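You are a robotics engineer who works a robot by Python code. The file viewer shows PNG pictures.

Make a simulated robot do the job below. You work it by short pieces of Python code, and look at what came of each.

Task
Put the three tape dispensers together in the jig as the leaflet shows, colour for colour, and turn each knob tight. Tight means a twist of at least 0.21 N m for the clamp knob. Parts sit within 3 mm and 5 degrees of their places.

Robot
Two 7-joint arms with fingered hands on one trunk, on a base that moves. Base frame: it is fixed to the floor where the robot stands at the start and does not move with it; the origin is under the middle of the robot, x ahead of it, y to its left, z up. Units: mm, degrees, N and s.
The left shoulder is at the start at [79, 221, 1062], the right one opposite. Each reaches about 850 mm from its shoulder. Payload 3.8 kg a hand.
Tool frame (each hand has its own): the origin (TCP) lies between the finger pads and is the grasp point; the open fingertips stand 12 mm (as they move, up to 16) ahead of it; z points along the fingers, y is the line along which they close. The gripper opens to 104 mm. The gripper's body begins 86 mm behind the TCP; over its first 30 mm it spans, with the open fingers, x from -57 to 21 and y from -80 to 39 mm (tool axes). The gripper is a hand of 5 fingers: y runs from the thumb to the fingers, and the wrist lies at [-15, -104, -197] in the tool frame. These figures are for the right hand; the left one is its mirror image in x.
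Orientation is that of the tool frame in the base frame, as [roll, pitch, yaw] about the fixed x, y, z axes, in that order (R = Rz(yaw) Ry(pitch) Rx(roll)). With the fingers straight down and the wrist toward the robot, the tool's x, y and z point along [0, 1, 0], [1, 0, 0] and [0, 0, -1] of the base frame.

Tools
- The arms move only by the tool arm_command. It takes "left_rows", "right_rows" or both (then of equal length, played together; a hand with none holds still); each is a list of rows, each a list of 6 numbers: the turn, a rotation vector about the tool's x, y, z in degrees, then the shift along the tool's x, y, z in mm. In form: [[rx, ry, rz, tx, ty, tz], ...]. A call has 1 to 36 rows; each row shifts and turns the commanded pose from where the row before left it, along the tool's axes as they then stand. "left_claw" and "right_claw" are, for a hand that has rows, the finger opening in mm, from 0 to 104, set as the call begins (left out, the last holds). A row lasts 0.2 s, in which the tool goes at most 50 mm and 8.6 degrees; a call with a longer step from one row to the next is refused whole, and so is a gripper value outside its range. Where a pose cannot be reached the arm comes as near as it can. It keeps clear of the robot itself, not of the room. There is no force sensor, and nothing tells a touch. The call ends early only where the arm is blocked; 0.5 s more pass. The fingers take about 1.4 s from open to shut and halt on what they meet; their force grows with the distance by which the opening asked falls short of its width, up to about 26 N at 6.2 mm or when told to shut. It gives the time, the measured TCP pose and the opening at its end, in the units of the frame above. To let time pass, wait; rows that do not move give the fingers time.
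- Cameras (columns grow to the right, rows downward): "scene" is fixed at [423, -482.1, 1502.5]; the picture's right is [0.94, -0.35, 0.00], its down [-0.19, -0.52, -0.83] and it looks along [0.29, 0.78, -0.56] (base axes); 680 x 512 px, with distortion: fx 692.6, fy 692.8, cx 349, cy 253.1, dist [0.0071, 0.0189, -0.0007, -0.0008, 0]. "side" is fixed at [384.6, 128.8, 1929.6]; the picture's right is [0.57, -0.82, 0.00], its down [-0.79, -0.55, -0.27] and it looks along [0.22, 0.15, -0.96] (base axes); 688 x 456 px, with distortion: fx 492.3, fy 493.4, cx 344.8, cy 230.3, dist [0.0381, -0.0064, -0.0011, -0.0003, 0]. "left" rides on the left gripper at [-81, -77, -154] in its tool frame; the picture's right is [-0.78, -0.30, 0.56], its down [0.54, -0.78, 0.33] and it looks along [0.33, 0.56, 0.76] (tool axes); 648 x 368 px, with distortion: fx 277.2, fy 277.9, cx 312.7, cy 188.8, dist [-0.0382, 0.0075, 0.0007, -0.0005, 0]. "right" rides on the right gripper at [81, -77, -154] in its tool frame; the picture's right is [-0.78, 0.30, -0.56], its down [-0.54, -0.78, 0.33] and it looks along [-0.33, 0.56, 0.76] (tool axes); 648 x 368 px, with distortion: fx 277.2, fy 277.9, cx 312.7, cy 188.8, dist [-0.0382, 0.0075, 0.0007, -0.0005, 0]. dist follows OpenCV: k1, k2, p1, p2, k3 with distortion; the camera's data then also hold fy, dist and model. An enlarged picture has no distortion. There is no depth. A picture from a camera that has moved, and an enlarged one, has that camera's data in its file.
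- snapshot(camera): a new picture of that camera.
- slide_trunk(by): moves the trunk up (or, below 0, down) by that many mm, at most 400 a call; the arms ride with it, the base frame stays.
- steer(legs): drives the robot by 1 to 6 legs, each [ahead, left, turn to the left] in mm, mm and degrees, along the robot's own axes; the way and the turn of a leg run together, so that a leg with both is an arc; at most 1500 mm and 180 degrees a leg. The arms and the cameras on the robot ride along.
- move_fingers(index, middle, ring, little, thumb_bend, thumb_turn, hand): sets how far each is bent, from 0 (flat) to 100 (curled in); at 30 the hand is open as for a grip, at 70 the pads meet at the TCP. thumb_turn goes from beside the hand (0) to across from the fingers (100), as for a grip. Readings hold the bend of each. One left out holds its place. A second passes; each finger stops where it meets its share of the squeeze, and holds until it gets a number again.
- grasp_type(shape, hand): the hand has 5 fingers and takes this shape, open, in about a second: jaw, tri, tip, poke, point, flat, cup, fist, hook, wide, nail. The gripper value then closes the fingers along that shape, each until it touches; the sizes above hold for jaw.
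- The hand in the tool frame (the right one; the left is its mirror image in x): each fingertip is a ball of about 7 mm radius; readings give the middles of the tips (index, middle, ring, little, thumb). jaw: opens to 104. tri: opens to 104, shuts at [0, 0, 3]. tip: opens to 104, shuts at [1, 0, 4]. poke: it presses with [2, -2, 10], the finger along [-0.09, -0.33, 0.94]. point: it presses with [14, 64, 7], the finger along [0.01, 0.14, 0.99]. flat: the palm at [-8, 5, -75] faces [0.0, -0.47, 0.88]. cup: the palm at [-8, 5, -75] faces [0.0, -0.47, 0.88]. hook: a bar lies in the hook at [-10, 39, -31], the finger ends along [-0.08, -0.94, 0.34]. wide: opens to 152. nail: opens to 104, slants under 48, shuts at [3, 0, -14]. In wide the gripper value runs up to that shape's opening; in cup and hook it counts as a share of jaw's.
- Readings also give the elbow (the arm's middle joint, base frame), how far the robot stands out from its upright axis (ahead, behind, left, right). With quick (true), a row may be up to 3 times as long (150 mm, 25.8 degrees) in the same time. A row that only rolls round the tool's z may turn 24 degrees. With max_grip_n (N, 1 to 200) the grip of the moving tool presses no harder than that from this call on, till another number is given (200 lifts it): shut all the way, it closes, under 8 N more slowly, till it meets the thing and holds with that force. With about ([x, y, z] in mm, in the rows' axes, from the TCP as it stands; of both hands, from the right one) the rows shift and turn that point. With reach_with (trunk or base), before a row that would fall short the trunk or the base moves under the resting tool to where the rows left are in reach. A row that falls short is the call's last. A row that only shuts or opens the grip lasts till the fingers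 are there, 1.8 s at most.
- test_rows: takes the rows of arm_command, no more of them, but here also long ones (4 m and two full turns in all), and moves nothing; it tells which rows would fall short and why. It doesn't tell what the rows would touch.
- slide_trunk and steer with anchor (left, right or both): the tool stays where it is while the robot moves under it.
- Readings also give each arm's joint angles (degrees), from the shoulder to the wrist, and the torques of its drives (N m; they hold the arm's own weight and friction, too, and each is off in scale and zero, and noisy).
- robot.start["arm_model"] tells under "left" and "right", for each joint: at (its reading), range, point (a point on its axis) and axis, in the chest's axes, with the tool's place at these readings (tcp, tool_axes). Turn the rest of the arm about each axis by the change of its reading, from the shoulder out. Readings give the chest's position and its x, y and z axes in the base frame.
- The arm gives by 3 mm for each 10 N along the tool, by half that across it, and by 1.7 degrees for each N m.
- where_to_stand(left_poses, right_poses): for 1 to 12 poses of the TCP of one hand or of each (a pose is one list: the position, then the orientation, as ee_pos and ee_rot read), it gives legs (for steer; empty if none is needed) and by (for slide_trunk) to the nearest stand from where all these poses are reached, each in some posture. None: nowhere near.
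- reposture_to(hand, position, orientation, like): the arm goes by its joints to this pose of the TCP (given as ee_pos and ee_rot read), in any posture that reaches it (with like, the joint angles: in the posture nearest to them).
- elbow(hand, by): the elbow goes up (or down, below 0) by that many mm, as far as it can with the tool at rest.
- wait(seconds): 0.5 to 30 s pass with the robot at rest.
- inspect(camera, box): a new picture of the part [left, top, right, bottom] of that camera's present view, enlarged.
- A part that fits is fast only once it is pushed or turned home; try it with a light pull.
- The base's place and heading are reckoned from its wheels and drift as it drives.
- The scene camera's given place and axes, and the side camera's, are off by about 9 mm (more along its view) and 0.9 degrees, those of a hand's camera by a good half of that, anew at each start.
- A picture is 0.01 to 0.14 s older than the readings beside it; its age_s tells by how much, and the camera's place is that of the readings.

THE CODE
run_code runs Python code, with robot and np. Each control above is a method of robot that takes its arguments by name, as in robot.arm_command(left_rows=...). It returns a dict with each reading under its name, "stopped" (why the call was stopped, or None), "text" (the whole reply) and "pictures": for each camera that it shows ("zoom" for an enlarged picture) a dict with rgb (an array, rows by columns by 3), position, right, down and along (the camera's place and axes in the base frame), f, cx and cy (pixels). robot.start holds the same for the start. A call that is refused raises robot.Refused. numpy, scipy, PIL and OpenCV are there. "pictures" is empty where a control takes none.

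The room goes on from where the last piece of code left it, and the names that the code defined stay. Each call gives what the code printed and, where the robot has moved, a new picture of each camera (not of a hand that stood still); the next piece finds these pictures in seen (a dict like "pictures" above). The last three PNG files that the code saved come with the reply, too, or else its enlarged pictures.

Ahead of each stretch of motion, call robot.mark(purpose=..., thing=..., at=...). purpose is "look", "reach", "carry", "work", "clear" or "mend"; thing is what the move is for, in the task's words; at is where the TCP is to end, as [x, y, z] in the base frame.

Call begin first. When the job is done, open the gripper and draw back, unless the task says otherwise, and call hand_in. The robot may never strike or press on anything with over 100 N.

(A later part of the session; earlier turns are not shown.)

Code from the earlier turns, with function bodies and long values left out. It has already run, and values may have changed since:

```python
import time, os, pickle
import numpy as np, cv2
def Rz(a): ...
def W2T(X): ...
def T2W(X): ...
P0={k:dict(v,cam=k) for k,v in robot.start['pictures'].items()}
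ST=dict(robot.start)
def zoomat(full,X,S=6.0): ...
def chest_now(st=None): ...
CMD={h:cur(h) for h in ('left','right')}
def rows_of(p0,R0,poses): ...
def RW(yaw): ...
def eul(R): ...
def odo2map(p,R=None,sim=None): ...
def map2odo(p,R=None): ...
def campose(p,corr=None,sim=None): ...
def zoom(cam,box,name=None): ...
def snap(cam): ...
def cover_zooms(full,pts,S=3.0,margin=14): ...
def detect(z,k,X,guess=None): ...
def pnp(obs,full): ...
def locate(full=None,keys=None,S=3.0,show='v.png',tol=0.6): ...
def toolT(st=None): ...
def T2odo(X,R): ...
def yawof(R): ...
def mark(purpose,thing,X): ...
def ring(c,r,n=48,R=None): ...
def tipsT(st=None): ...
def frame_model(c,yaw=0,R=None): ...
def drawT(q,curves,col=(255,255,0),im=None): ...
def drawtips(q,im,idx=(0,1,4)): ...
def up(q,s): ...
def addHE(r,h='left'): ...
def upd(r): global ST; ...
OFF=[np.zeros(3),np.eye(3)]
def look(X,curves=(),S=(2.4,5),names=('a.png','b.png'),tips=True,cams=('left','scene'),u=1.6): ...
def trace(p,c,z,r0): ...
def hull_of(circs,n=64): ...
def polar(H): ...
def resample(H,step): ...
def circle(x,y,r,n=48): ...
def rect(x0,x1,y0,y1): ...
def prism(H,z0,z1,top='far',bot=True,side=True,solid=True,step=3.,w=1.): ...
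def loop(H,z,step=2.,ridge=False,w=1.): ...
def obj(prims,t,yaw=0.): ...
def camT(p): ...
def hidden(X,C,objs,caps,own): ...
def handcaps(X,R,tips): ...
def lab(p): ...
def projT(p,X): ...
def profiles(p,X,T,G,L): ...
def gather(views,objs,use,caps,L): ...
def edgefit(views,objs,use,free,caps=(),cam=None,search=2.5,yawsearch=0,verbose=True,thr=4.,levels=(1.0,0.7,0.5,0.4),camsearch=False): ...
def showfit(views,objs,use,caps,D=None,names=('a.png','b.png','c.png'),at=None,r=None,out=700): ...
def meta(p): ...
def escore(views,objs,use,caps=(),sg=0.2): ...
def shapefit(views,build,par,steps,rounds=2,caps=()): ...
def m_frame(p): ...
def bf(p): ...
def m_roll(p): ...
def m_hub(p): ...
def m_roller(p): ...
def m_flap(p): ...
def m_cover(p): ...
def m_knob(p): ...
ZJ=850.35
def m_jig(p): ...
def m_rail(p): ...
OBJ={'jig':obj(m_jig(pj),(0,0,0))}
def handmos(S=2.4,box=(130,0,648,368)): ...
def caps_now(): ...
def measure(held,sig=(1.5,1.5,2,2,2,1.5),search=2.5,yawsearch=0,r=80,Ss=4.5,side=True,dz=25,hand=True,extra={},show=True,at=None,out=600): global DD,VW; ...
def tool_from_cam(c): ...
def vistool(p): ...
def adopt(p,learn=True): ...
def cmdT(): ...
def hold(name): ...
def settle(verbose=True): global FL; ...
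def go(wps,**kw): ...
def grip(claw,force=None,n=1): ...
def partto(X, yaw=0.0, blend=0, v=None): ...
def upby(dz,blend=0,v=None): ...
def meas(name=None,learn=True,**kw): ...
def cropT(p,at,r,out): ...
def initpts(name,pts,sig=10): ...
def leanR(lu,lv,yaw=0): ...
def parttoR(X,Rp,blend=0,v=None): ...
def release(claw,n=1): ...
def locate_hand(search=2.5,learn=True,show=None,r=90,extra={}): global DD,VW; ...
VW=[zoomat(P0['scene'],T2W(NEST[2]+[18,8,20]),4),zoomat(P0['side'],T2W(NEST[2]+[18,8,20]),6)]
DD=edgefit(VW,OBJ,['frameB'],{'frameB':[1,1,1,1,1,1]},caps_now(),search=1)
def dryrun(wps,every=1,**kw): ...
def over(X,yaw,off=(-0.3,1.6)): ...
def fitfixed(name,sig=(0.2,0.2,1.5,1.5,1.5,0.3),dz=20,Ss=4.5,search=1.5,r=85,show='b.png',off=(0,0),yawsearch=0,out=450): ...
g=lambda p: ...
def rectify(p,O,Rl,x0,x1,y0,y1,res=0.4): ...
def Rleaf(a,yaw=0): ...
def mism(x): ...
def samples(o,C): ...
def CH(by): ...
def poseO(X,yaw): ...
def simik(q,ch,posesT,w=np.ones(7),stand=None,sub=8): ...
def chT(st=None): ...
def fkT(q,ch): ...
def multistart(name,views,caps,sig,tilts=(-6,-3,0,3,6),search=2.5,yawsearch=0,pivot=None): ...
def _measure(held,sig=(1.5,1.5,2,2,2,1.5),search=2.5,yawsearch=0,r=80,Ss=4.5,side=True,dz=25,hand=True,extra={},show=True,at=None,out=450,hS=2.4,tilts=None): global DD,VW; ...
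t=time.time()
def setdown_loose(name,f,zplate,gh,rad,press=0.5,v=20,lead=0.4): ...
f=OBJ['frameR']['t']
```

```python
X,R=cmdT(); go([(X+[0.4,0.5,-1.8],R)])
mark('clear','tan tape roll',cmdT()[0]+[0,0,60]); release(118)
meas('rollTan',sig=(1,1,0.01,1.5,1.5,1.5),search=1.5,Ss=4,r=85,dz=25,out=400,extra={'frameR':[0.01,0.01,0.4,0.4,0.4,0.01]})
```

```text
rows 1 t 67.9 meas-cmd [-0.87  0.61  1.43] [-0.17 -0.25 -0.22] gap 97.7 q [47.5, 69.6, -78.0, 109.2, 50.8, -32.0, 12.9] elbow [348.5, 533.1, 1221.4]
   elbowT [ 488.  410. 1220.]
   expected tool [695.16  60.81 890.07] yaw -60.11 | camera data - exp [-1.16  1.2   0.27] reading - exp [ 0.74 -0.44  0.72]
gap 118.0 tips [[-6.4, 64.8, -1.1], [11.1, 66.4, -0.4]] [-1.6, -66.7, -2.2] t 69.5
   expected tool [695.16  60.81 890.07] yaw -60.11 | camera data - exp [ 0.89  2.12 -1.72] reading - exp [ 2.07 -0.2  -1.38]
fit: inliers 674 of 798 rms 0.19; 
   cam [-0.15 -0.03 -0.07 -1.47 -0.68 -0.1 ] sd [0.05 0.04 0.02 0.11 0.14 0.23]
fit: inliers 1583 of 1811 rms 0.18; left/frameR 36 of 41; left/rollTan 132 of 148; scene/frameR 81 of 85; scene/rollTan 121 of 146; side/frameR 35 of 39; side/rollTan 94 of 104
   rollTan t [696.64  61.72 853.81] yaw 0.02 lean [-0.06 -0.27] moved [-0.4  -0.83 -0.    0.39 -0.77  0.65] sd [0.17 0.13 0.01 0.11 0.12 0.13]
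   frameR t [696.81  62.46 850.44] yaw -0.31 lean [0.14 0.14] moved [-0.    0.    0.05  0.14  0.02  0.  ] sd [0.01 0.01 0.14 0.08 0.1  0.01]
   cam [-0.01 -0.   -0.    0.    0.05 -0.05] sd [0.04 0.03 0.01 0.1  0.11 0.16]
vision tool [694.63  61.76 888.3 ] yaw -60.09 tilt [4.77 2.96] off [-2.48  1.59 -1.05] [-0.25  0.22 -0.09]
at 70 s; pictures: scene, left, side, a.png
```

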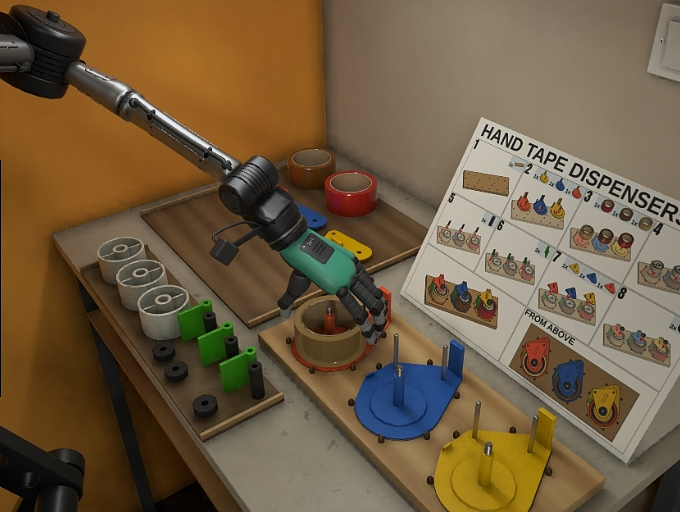

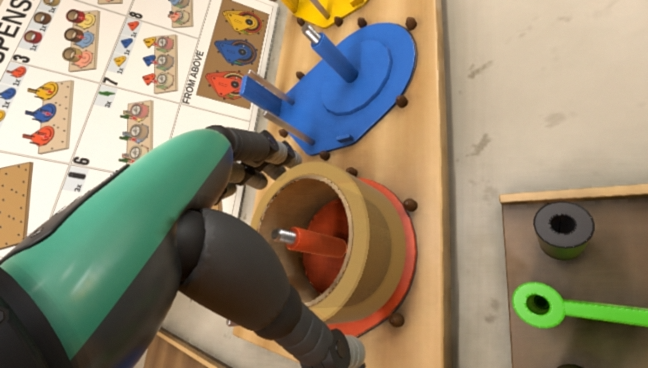

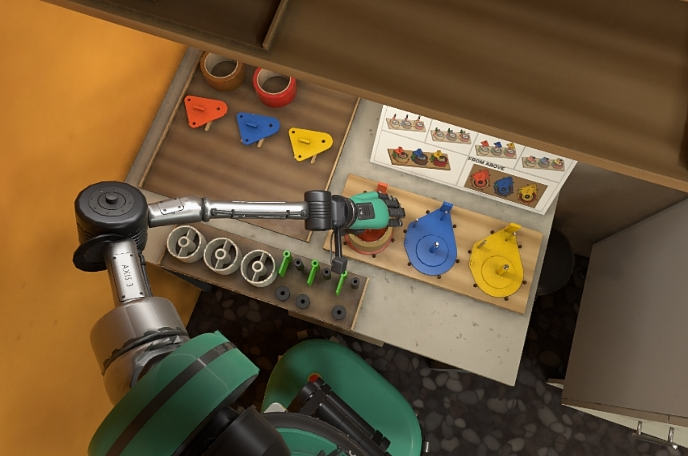

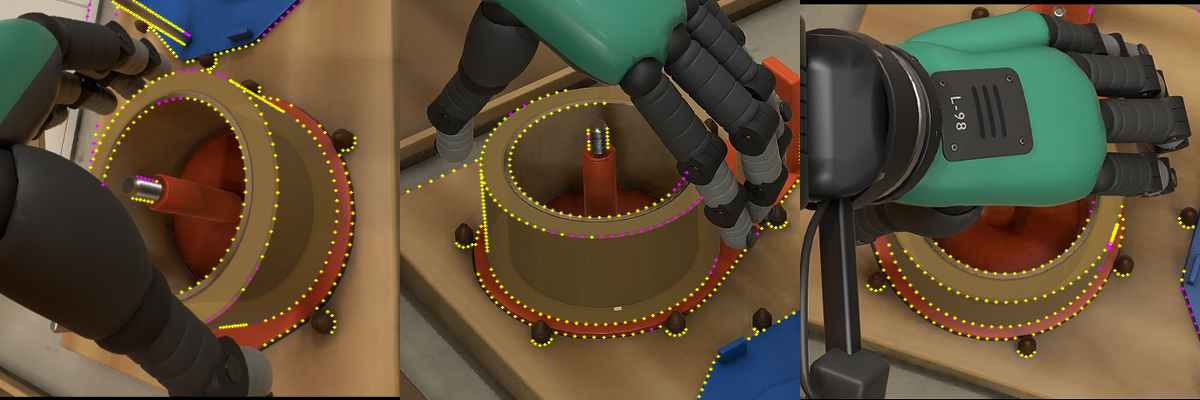

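```python
rr=OBJ['rollRed']['t']; mark('reach','red tape roll',(rr[0],rr[1],873))
OFF[0]=np.array([-1.5,0,-0.5])
go([upby(75,30,30),((790,230,985),-15,80),((900,355,975),12)],claw=126)
r=upd(robot.slide_trunk(by=-175,anchor='left')); 
for k in ('left_ee_pos','left_ee_rot','left_joint angles','left_elbow','right_ee_pos','right_elbow','chest position','chest axes','trunk travel left (down, up)'): print(k,r[k])
print(CMD['left'][0],eul(CMD['left'][1]),W2T(odo2map(r['left_elbow'])))
settle()
```

```text
rows 14 t 72.7 meas-cmd [1.05 0.91 0.49] [ 0.02  0.36 -0.1 ] gap 126.5 q [55.1, 74.2, -67.6, 71.9, 59.1, -45.7, 43.9] elbow [346.6, 544.4, 1257.8]
   elbowT [ 490.  421. 1257.]
   expected tool [900. 355. 975.] yaw 12.00 | camera data - exp [0.37 0.43 0.21] reading - exp [2.71 0.15 0.99]
left_ee_pos [762.2, 596.8, 978.0]
left_ee_rot [179.8, -0.5, 118.4]
left_joint angles [75.8, 87.8, -57.4, 87.9, 67.1, -68.3, 36.4]
left_elbow [335.4, 561.3, 1127.0]
right_ee_pos [385.0, -326.2, 566.7]
right_elbow [78.9, -380.5, 997.0]
chest position [206.1, 60.9, 1131.9]
chest axes [[0.981, -0.1005, -0.1658], [0.1019, 0.9948, 0.0], [0.165, -0.0169, 0.9862]]
trunk travel left (down, up) [-204.0, 252.0]
[760.55 596.69 976.41] [179.68890958199805, -0.11315856290066087, 118.49917243280932] [ 483.61  440.74 1126.09]
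   expected tool [900. 355. 975.] yaw 12.00 | camera data - exp [-0.63 -0.9   0.91] reading - exp [ 3.06 -0.79  2.09]
at 76 s; pictures: scene, right, left, side
```

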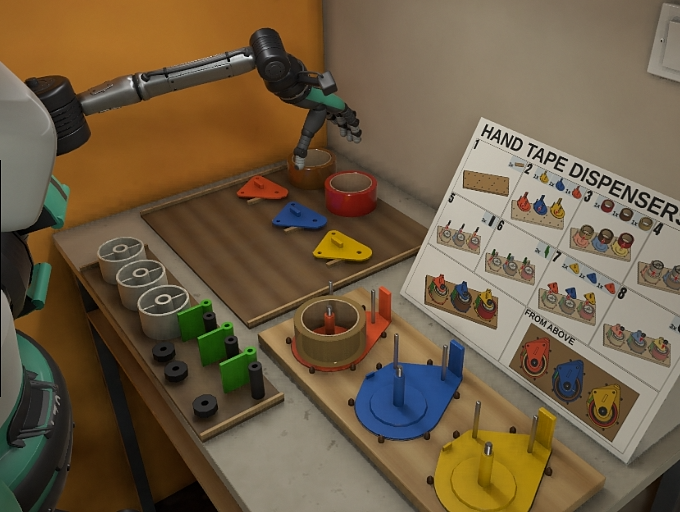

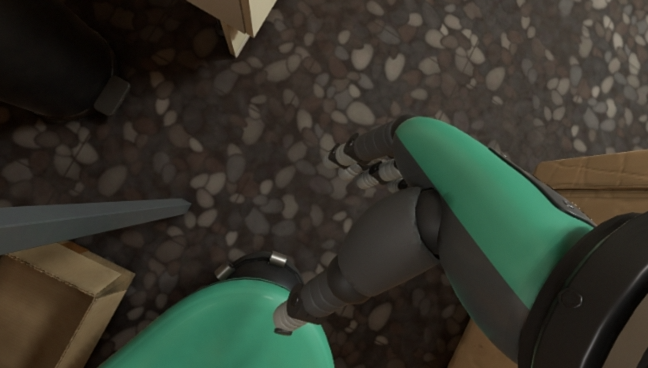

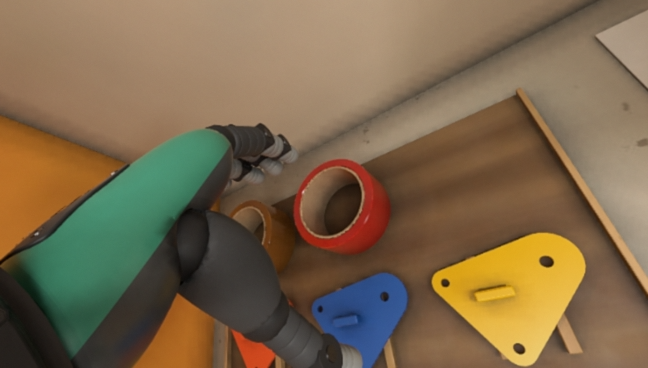

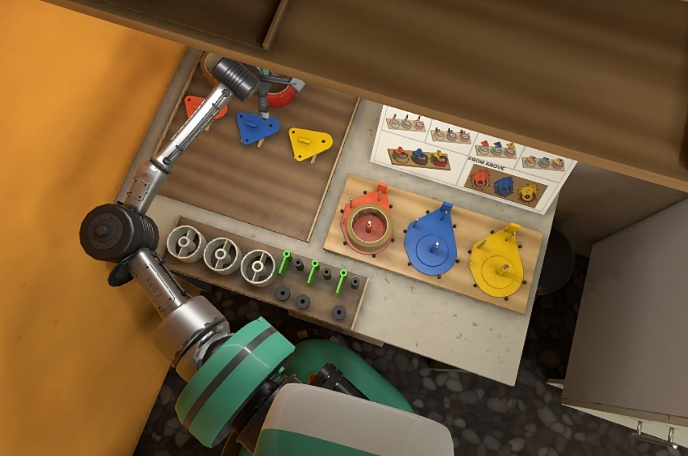

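```python
ROFF=(1.6,1.3)
go([(over((rr[0],rr[1],945),12,ROFF),12,25),(over((rr[0],rr[1],903),12,ROFF),12,0,20)])
meas('rollRed',sig=(0.1,0.1,0.01,2,2,0.3),search=2,Ss=5,r=85,dz=35,out=400,side=False)
```

```text
rows 6 t 77.5 meas-cmd [ 1.22  1.01 -1.11] [ 0.07  0.05 -0.2 ] gap 126.5 q [73.1, 72.4, -56.9, 60.7, 65.2, -58.1, 23.6] elbow [401.2, 533.2, 1088.5]
   elbowT [ 539.  395. 1088.]
   expected tool [971.98 386.55 903.  ] yaw 12.00 | camera data - exp [-0.13 -0.15 -1.06] reading - exp [ 2.89  0.2  -0.61]
fit: inliers 7 of 12 rms 0.16; 
   cam [-0.   -0.02 -0.01  0.39 -0.04 -0.07] sd [0.15 0.14 0.15 0.56 1.18 1.28]
fit: inliers 587 of 746 rms 0.18; left/rollRed 177 of 188; scene/rollRed 127 of 193
   rollRed t [972.45 387.54 835.74] yaw 0.00 lean [0.01 0.  ] moved [-0.    0.01  0.   -0.47 -0.85  0.16] sd [0.08 0.08 0.01 0.17 0.25 0.16]
   cam [-0.01  0.   -0.04  0.1   0.03  0.09] sd [0.08 0.08 0.08 0.3  0.36 0.28]
vision tool [972.45 386.31 901.95] yaw 11.88 tilt [0.26 0.19] off [-0.98 -0.1  -1.55] [ 0.01  0.02 -0.21]
at 78 s; pictures: scene, left, side, a.png
```

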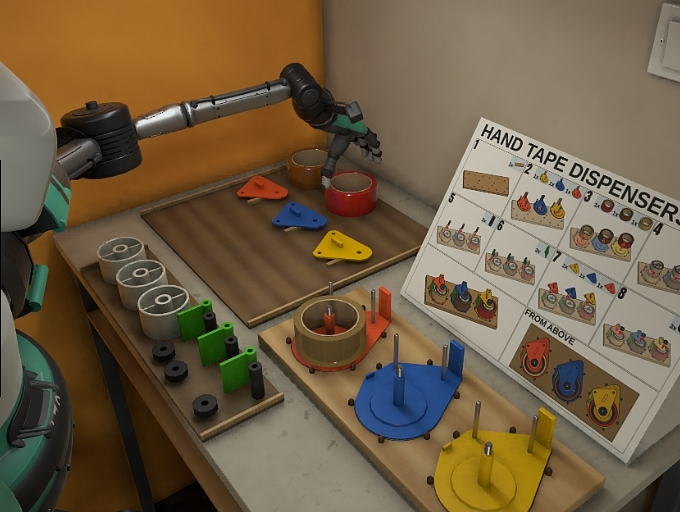

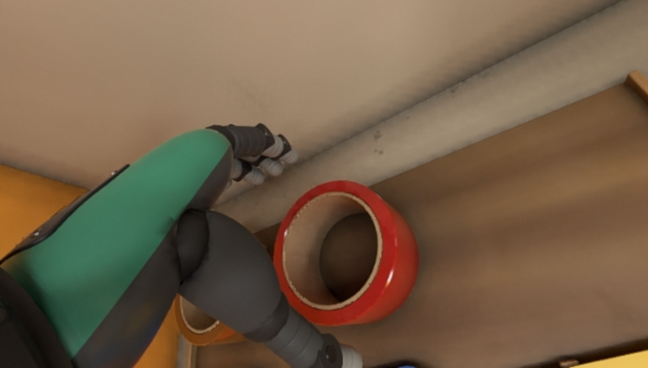

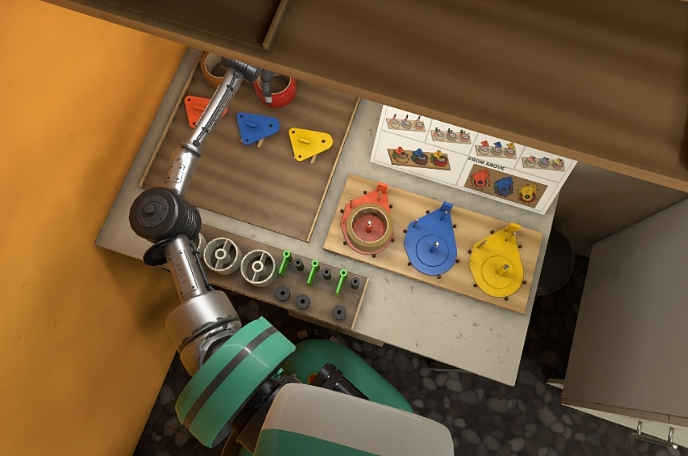

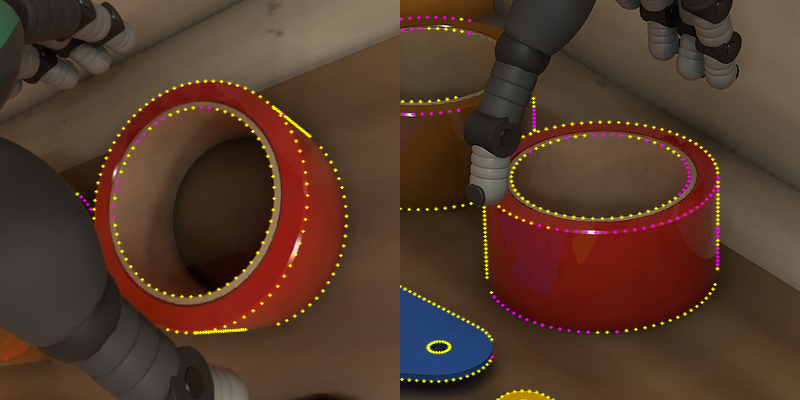

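```python
rr=OBJ['rollRed']['t']
go([(over((rr[0],rr[1],876),12,ROFF),12,0,14)],claw=118)
grip(90)
print(ST['left_fingertips'])
meas('rollRed',sig=(1,1,0.01,2,2,0.7),search=2.5,Ss=5,r=85,dz=35,out=500,side=False); hold('rollRed')
f=OBJ['frameY']['t']
dryrun([partto((960,385,925),0),partto((800,230,952),-30),partto((740,0,952),-55),partto((f[0],f[1],950),-72),partto((f[0],f[1],853),-72)])
```

```text
rows 3 t 78.6 meas-cmd [2.85 0.66 0.83] [-0.04  0.11 -0.32] gap 117.3 q [70.3, 71.9, -57.2, 59.9, 65.9, -55.2, 24.1] elbow [404.2, 533.2, 1082.7]
   elbowT [ 542.  394. 1082.]
   expected tool [971.51 385.7  876.  ] yaw 12.00 | camera data - exp [1.26 0.8  1.27] reading - exp [ 3.89 -0.36  2.39]
gap 94.2 tips [[-7.0, 55.4, 4.6], [11.3, 55.3, 3.8]] [-0.2, -53.1, 3.7] t 79.9
   expected tool [971.51 385.7  876.  ] yaw 12.00 | camera data - exp [0.08 0.31 3.78] reading - exp [3.8  0.4  3.29]
[[-7.0, 55.4, 4.6], [11.3, 55.3, 3.8], [27.0, 52.5, 0.5], [42.6, 51.2, -15.8], [-0.2, -53.1, 3.7]]
Traceback (most recent call last):
  File "code79", line 6, in <module>
    meas('rollRed',sig=(1,1,0.01,2,2,0.7),search=2.5,Ss=5,r=85,dz=35,out=500,side=False); hold('rollRed')
    ~~~~^^^^^^^^^^^^^^^^^^^^^^^^^^^^^^^^^^^^^^^^^^^^^^^^^^^^^^^^^^^^^^^^^^^^^^^^^^^^^^^^
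  File "code48", line 49, in meas
    nm=name or HOLD['name']; _measure(nm,**kw)
                             ~~~~~~~~^^^^^^^^^
  File "code73", line 20, in _measure
    edgefit(VW[:1],OBJ,st,{},caps,cam=[0.15,0.15,0.15,1.3,1.3,1.3],search=2.8)
    ~~~~~~~^^^^^^^^^^^^^^^^^^^^^^^^^^^^^^^^^^^^^^^^^^^^^^^^^^^^^^^^^^^^^^^^^^^
ValueError: need at least one array to concatenate
at 80 s; pictures: scene, left, side, 495_zoom.png, 496_zoom.png, 497_zoom.png
```

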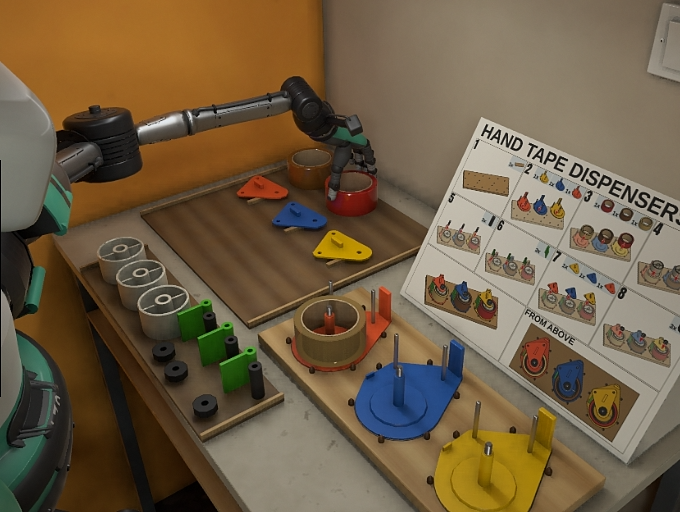

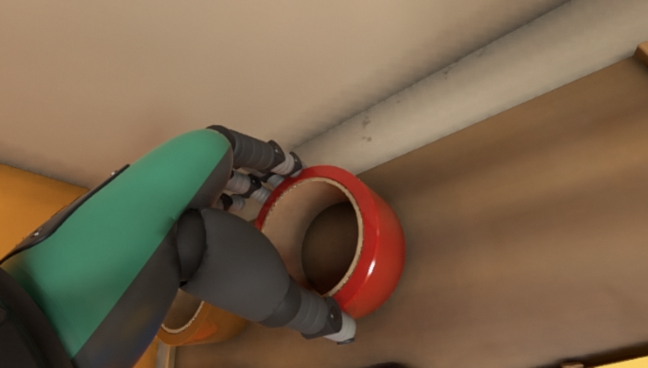

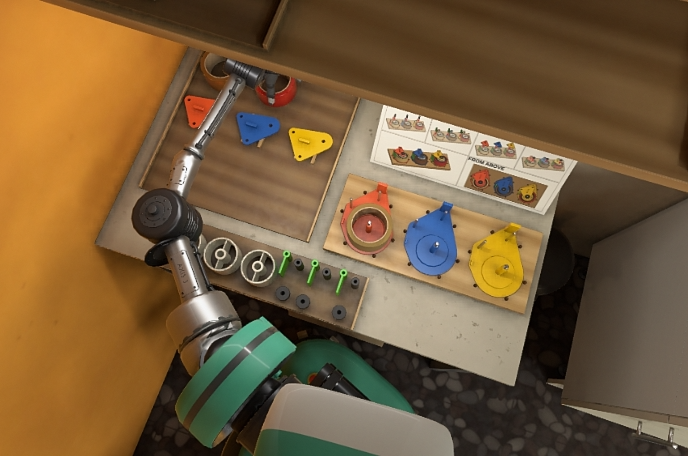

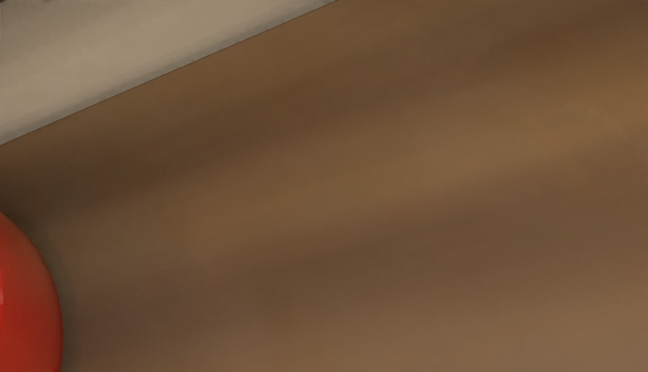

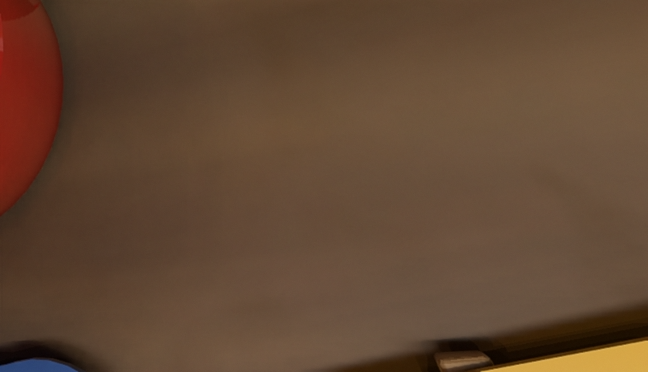

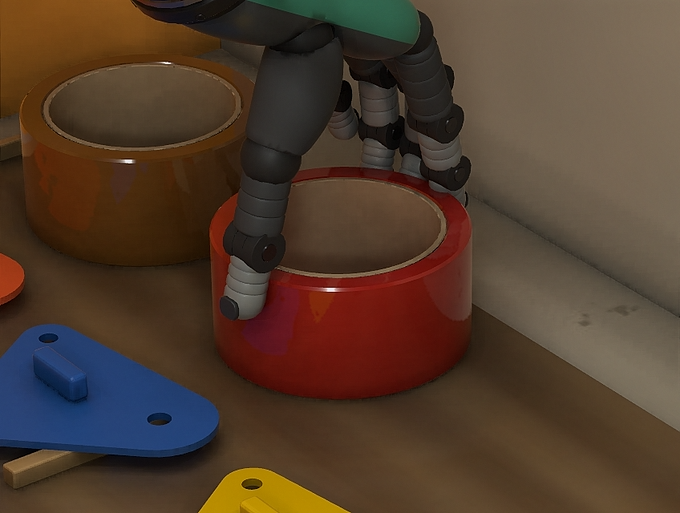

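```python
def _measure(held,sig=(1.5,1.5,2,2,2,1.5),search=2.5,yawsearch=0,r=80,Ss=4.5,side=True,dz=25,hand=True,extra={},show=True,at=None,out=450,hS=2.4,tilts=None):
    global VW,DD
    X=OBJ[held]['t']+OBJ[held]['R']@np.array([0,0,dz]) if at is None else np.array(at,float)
    VW=([handmos(hS)] if hand else [])+[zoomat(P0['scene'],T2W(X),Ss)]+([zoomat(P0['side'],T2W(X),6)] if side else [])
    caps=caps_now(); cs=[0.1,0.1,0.1,.6,.6,.6]
    if hand:
        st=[k for k in OBJ if k!=held and k not in extra]
        try: edgefit(VW[:1],OBJ,st,{},caps,cam=[0.15,0.15,0.15,1.3,1.3,1.3],search=2.8,verbose=False)
        except Exception as e: print('no landmarks'); cs=[0.15,0.15,0.15,1.3,1.3,1.3]
    if tilts is not None: multistart(held,VW,caps,sig,tilts,search,yawsearch); search=0
    DD=edgefit(VW,OBJ,list(OBJ),dict({held:sig},**extra),caps,cam=cs if hand else None,search=search,yawsearch=yawsearch)
    if show: showfit(VW,OBJ,None,caps,DD,at=X,r=r,out=out)
meas('rollRed',sig=(1,1,0.01,2,2,0.7),search=2.5,Ss=5,r=85,dz=35,out=350,side=False); hold('rollRed')
f=OBJ['frameY']['t']
wp=[partto((960,385,925),0),partto((810,230,952),-30),partto((750,0,952),-55),partto((f[0],f[1],950),-72),partto((f[0],f[1],853),-72)]
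dryrun(wp)
for w,o in zip(wp,simik(ST['left_joint angles'],chT(),[w[:2] for w in wp])): print(w[0],np.round(o[0]),np.round(o[1]),np.round(o[2:]))
```

```text
no landmarks
fit: inliers 486 of 616 rms 0.18; left/rollRed 114 of 124; scene/rollRed 96 of 147
   rollRed t [974.58 388.4  835.87] yaw 0.00 lean [ 0.02 -0.09] moved [0.09 0.01 0.   2.13 0.86 0.13] sd [0.16 0.2  0.01 0.33 0.43 0.29]
   cam [-0.04  0.03  0.01  0.15 -0.22 -0.6 ] sd [0.13 0.13 0.14 0.46 0.56 0.41]
vision tool [971.65 385.72 879.1 ] yaw 11.88 tilt [-0.19 -0.23] off [-0.85 -0.05  1.55] [-0.26  0.14 -0.32]
in hand [ 2.16  3.59 43.21]
every row is in reach
[957.06 382.38 968.23] [ 78.  76. -54.  67.  65. -67.  24.] [ 530.  408. 1106.] [   0.   48. 1086.  408.]
[806.14 229.21 995.23] [ 74.  98. -55. 113.  83. -63.  24.] [ 443.  460. 1147.] [   0.   31. 1107.  460.]
[746.17   0.91 995.23] [ 79.  66. -55. 119.  73. -76.  29.] [ 562.  373. 1091.] [   0.   23. 1091.  459.]
[ 693.28 -235.08  993.23] [ 88.  24. -66.  96.  63. -78.  29.] [ 628.  172. 1081.] [   0.   25. 1077.  367.]
[ 693.28 -235.08  896.23] [ 79.  26. -71.  97.  55. -69.  30.] [ 619.  185. 1038.] [   0.   38. 1038.  185.]
at 80 s; pictures: scene, side, a.png
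```

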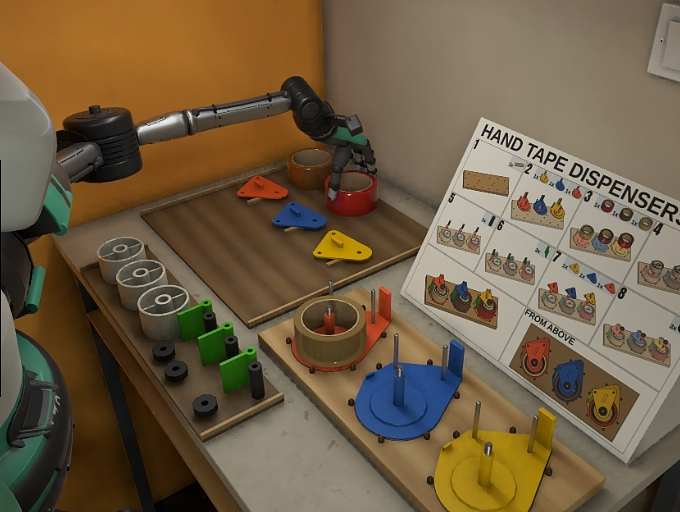

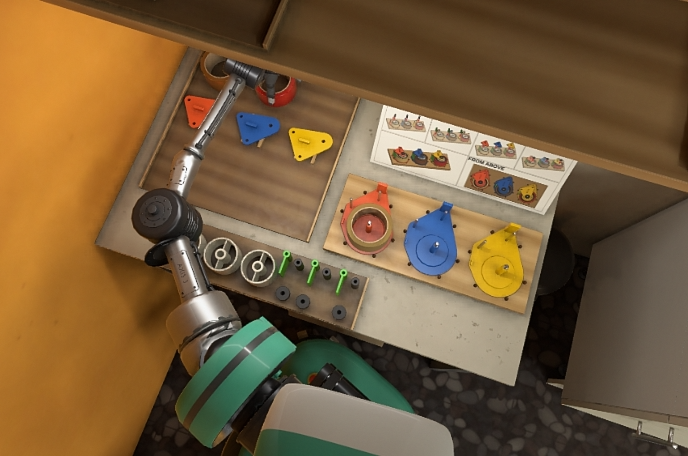

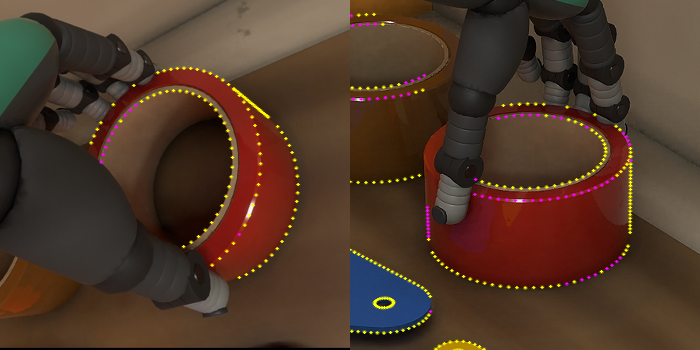

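```python
mark('carry','red tape roll',f+[0,0,45])
OFF[0]=np.array([-1.0,0.3,-0.5])
go([partto((972,388,885),0,20,25),partto((815,240,925),-28)])
print(ST['left_fingertips'])
meas(sig=(3,3,0.01,2,2,3),search=2.5,Ss=4.5,r=85,dz=25,out=400,tilts=(-4,0,4))
```

```text
rows 9 t 82.2 meas-cmd [ 1.71 -0.09 -0.15] [-0.09  0.21 -0.22] gap 94.9 q [70.2, 98.7, -55.8, 112.9, 80.9, -59.1, 25.7] elbow [290.2, 569.6, 1147.0]
   elbowT [ 443.  461. 1146.]
   expected tool [811.17 239.07 968.23] yaw -16.12 | camera data - exp [-1.02  1.34 -1.05] reading - exp [ 2.49 -1.14  0.35]
[[-5.7, 54.5, 3.9], [11.5, 54.0, 4.0], [26.2, 50.4, 0.5], [42.6, 51.2, -15.8], [0.3, -53.8, 3.1]]
fit: inliers 1030 of 1259 rms 0.17; left/rollRed 117 of 127; scene/rollRed 137 of 180; side/rollRed 90 of 110
   rollRed t [814.18 239.73 923.85] yaw -27.95 lean [0.3  1.67] moved [ 0.22  0.51 -0.   -0.07  0.19 -0.18] sd [0.12 0.17 0.01 0.12 0.11 0.11]
   cam [-0.01  0.03 -0.    0.1   0.06  0.08] sd [0.03 0.05 0.02 0.2  0.16 0.16]
vision tool [811.2  239.7  967.58] yaw -15.99 tilt [-0.37 -0.06] off [-1.15  0.91 -1.15] [-0.15  0.25 -0.19]
in hand [ 0.97  3.11 43.71]
at 82 s; pictures: scene, left, side, a.png
```

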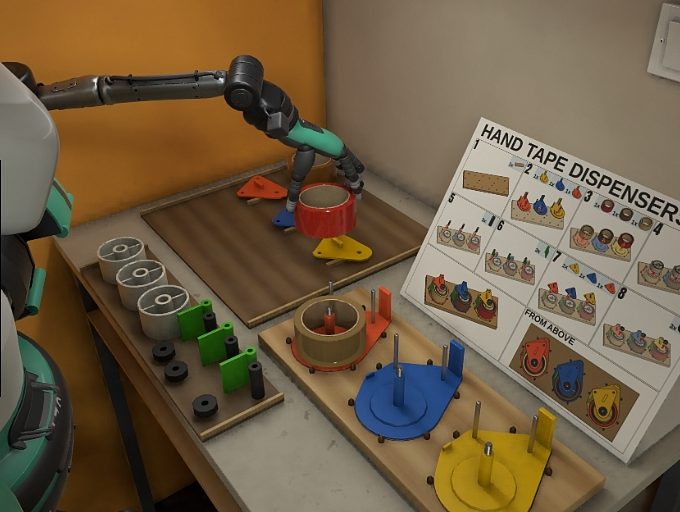

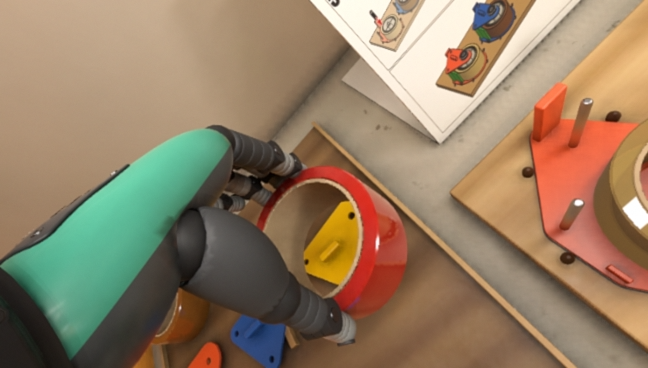

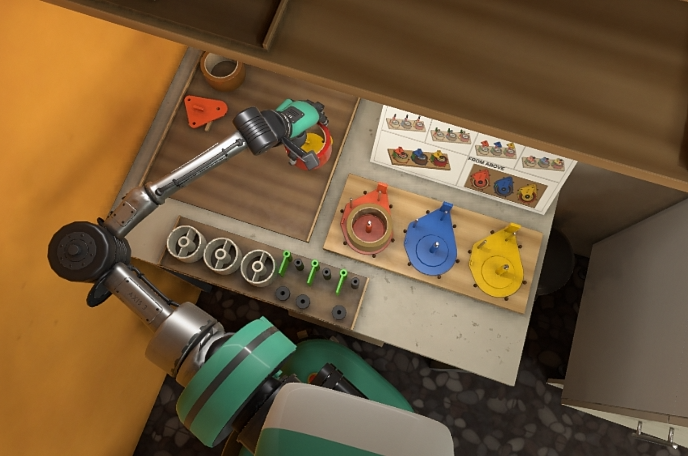

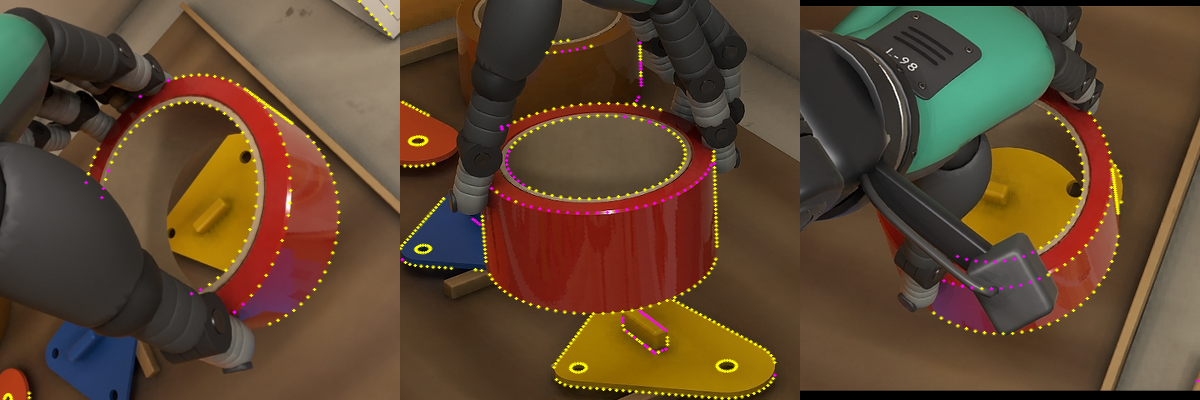

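```python
go([partto((790,180,945),-38,40),partto((740,-20,950),-60,80),partto((f[0],f[1],948),-72,22),partto((f[0],f[1],868),-72,0,18)])
print(ST['left_fingertips'])
meas(sig=(3,3,0.01,2,2,3),search=2.5,Ss=4,r=85,dz=20,out=400,tilts=(-3,0,3))
```

```text
rows 17 t 86.3 meas-cmd [0.42 0.28 0.24] [ 0.18  0.06 -0.17] gap 94.6 q [81.1, 25.2, -70.6, 97.4, 55.0, -71.9, 30.1] elbow [542.8, 349.4, 1046.3]
   elbowT [ 623.  179. 1045.]
   expected tool [ 693.47 -235.78  911.7 ] yaw -60.02 | camera data - exp [0.36 0.39 0.6 ] reading - exp [ 1.33 -1.05  1.39]
[[-5.7, 54.5, 3.9], [11.5, 54.0, 4.0], [26.7, 50.3, 0.1], [42.6, 51.2, -15.8], [0.3, -53.8, 3.1]]
fit: inliers 443 of 576 rms 0.19; left/rollRed 107 of 126; scene/rollRed 101 of 137; side/rollRed 51 of 81
   rollRed t [ 697.37 -236.46  869.28] yaw -72.02 lean [-0.98 -0.53] moved [ 0.4  -0.11 -0.    0.05  0.35  0.24] sd [0.22 0.15 0.01 0.14 0.16 0.2 ]
   cam [-0.   -0.    0.01 -0.02 -0.01  0.12] sd [0.08 0.07 0.09 0.25 0.31 0.32]
vision tool [ 693.42 -236.22  912.73] yaw -60.06 tilt [1.3 1.4] off [-1.07  0.47 -0.11] [ 0.1   0.08 -0.24]
in hand [ 1.91  2.6  43.52]
at 86 s; pictures: scene, left, side, a.png
```

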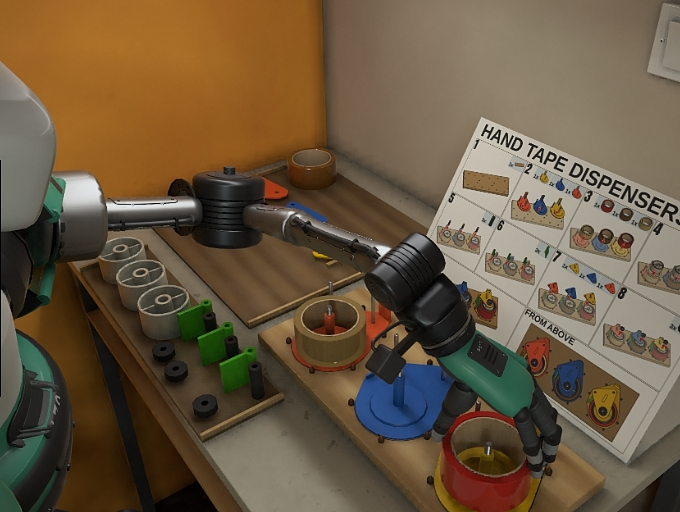

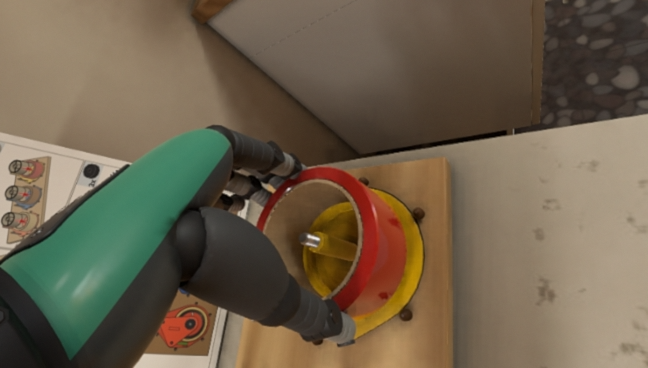

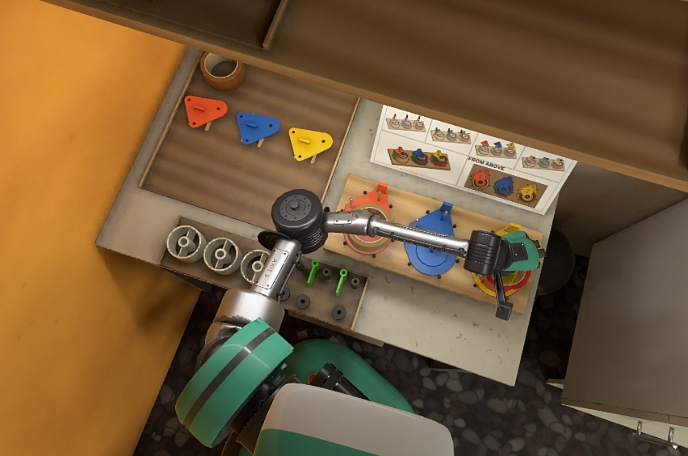

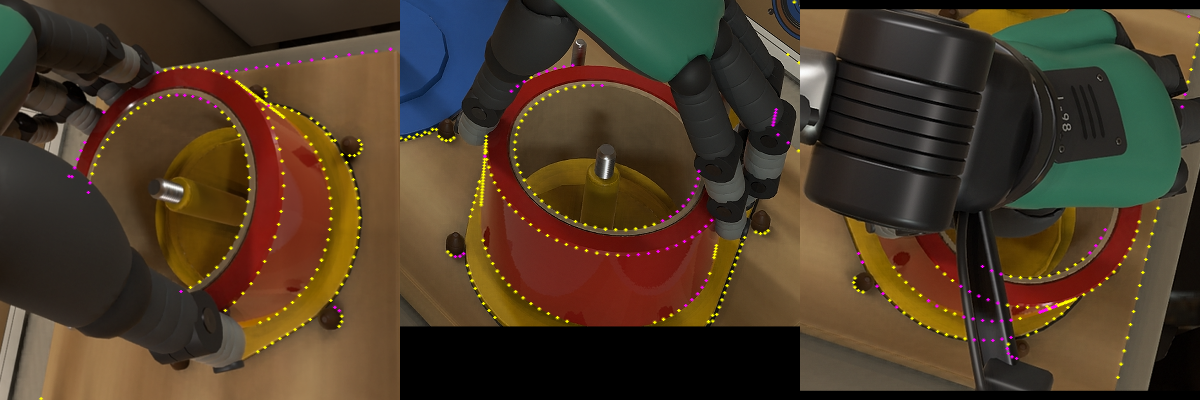

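```python
go([partto((f[0],f[1],860),-72,2,8),partto((f[0],f[1],852.8),-72,0,4)])
meas(sig=(1,1,0.01,1.5,1.5,1.5),search=1.5,Ss=4,r=85,dz=20,out=350)
o=OBJ['rollRed']
if abs(o['t'][2]-853.5)<1.3 and np.linalg.norm((o['t']-f)[:2])<1.5:
    mark('clear','red tape roll',cmdT()[0]+[0,0,60]); release(118)
    meas('rollRed',sig=(1,1,0.01,1.5,1.5,1.5),search=1.5,Ss=4,r=85,dz=20,out=350)
```

```text
rows 3 t 87.3 meas-cmd [-0.59  1.17  0.56] [ 0.1  -0.04 -0.3 ] gap 95.1 q [79.3, 25.6, -70.9, 97.0, 54.5, -70.0, 29.8] elbow [537.2, 348.3, 1041.6]
   elbowT [ 617.  179. 1041.]
   expected tool [ 693.47 -236.43  896.31] yaw -60.05 | camera data - exp [0.3  0.97 0.52] reading - exp [0.66 0.53 0.67]
fit: inliers 466 of 576 rms 0.17; left/rollRed 110 of 125; scene/rollRed 93 of 121; side/rollRed 60 of 86
   rollRed t [ 696.52 -236.88  853.8 ] yaw -72.00 lean [-0.29  0.16] moved [-0.16 -0.29 -0.   -0.16  0.19  1.  ] sd [0.18 0.13 0.01 0.12 0.13 0.21]
   cam [-0.02 -0.    0.01 -0.09 -0.05  0.14] sd [0.08 0.08 0.09 0.28 0.3  0.34]
vision tool [ 693.04 -236.05  897.31] yaw -60.12 tilt [0.38 0.86] off [-1.59  0.71  0.88] [ 0.11  0.03 -0.32]
in hand [ 2.03  2.88 43.52]
gap 118.6 tips [[-5.8, 65.8, -0.8], [11.2, 66.8, -0.1]] [0.6, -66.4, -2.9] t 88.8
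   expected tool [ 693.04 -236.05  897.31] yaw -60.12 | camera data - exp [ 0.13  0.47 -0.9 ] reading - exp [ 1.99 -0.01 -0.73]
fit: inliers 504 of 627 rms 0.19; left/rollRed 120 of 158; scene/rollRed 115 of 157; side/rollRed 62 of 85
   rollRed t [ 696.48 -236.67  853.96] yaw -72.00 lean [-0.24  0.22] moved [-0.06  0.05 -0.   -0.04  0.21  0.16] sd [0.19 0.13 0.01 0.11 0.12 0.17]
   cam [-0.01 -0.01  0.01 -0.07 -0.   -0.  ] sd [0.08 0.08 0.09 0.26 0.29 0.3 ]
vision tool [ 692.93 -235.73  897.62] yaw -60.02 tilt [0.24 0.87] off [-1.79  0.99  1.19] [ 0.08  0.16 -0.21]
at 89 s; pictures: scene, left, side, a.png
```

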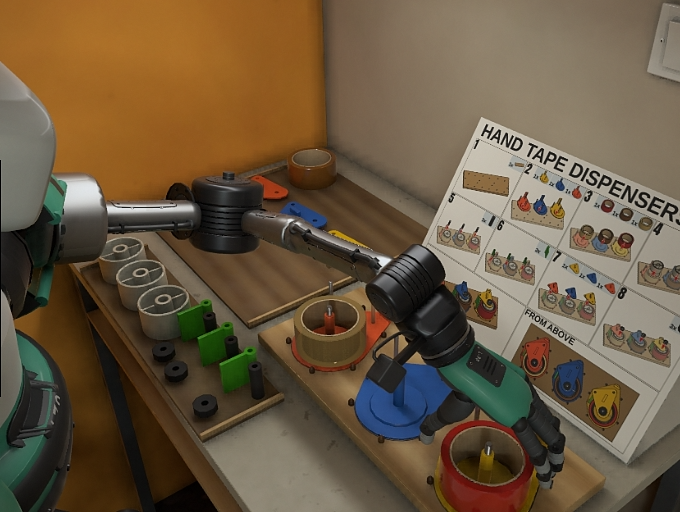

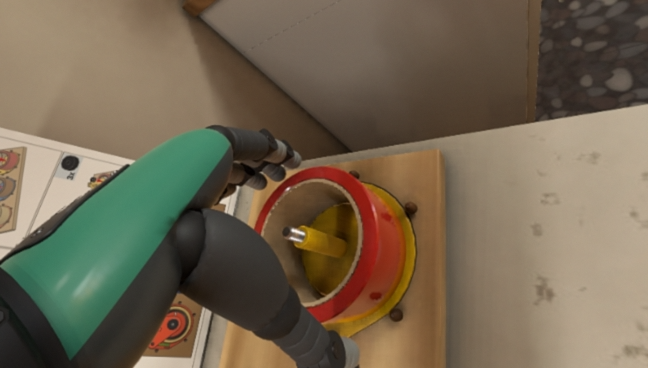

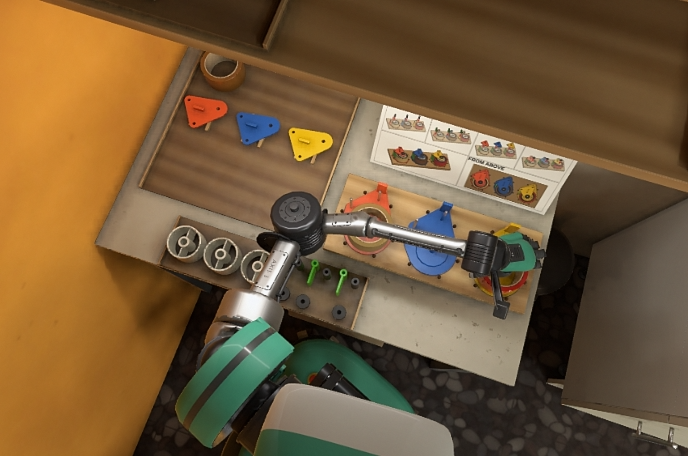

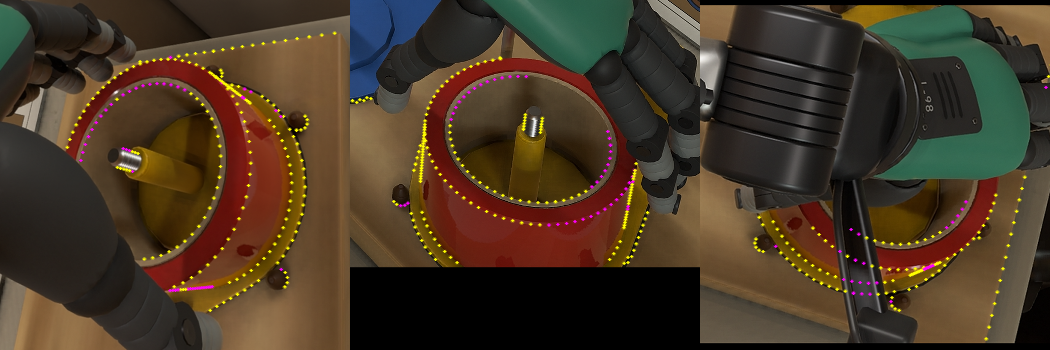

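```python
rb=OBJ['rollBrown']['t']; mark('reach','brown tape roll',(rb[0],rb[1],876))
OFF[0]=np.array([-1.2,0.5,-0.5])
wp=[upby(75,32,30),((750,0,985),-45,80),((830,260,985),-5,100),(over((rb[0],rb[1],960),28,ROFF),28,28),(over((rb[0],rb[1],903),28,ROFF),28,0,20)]
dryrun(wp+[(over((rb[0]+5,rb[1]+3,874),28,ROFF),28)])
go(wp,claw=124)
meas('rollBrown',sig=(0.1,0.1,0.01,2,2,0.3),search=2.5,Ss=5.5,r=85,dz=35,out=400,side=False)
```

```text
every row is in reach
rows 24 t 93.9 meas-cmd [1.02 1.4  0.29] [ 0.15  0.08 -0.42] gap 123.0 q [79.4, 64.3, -48.4, 29.2, 57.6, -57.2, 13.3] elbow [436.8, 513.2, 1097.1]
   elbowT [ 567.  366. 1096.]
   expected tool [972.49 521.41 903.  ] yaw 28.00 | camera data - exp [-1.51 -0.    1.16] reading - exp [2.39 0.24 0.79]
no landmarks
fit: inliers 443 of 571 rms 0.16; left/rollBrown 156 of 185; scene/rollBrown 116 of 184
   rollBrown t [972.61 522.74 835.62] yaw 0.00 lean [ 0.01 -0.01] moved [ 0.01  0.01  0.   -0.28 -0.69  0.04] sd [0.09 0.08 0.01 0.29 0.47 0.25]
   cam [-0.04 -0.01 -0.01  0.2   0.23 -0.81] sd [0.12 0.12 0.15 0.52 0.58 0.44]
vision tool [971.21 521.52 903.28] yaw 27.93 tilt [ 0.16 -0.13] off [-2.47  0.25 -0.22] [-0.   -0.04 -0.29]
at 94 s; pictures: scene, left, side, a.png
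```

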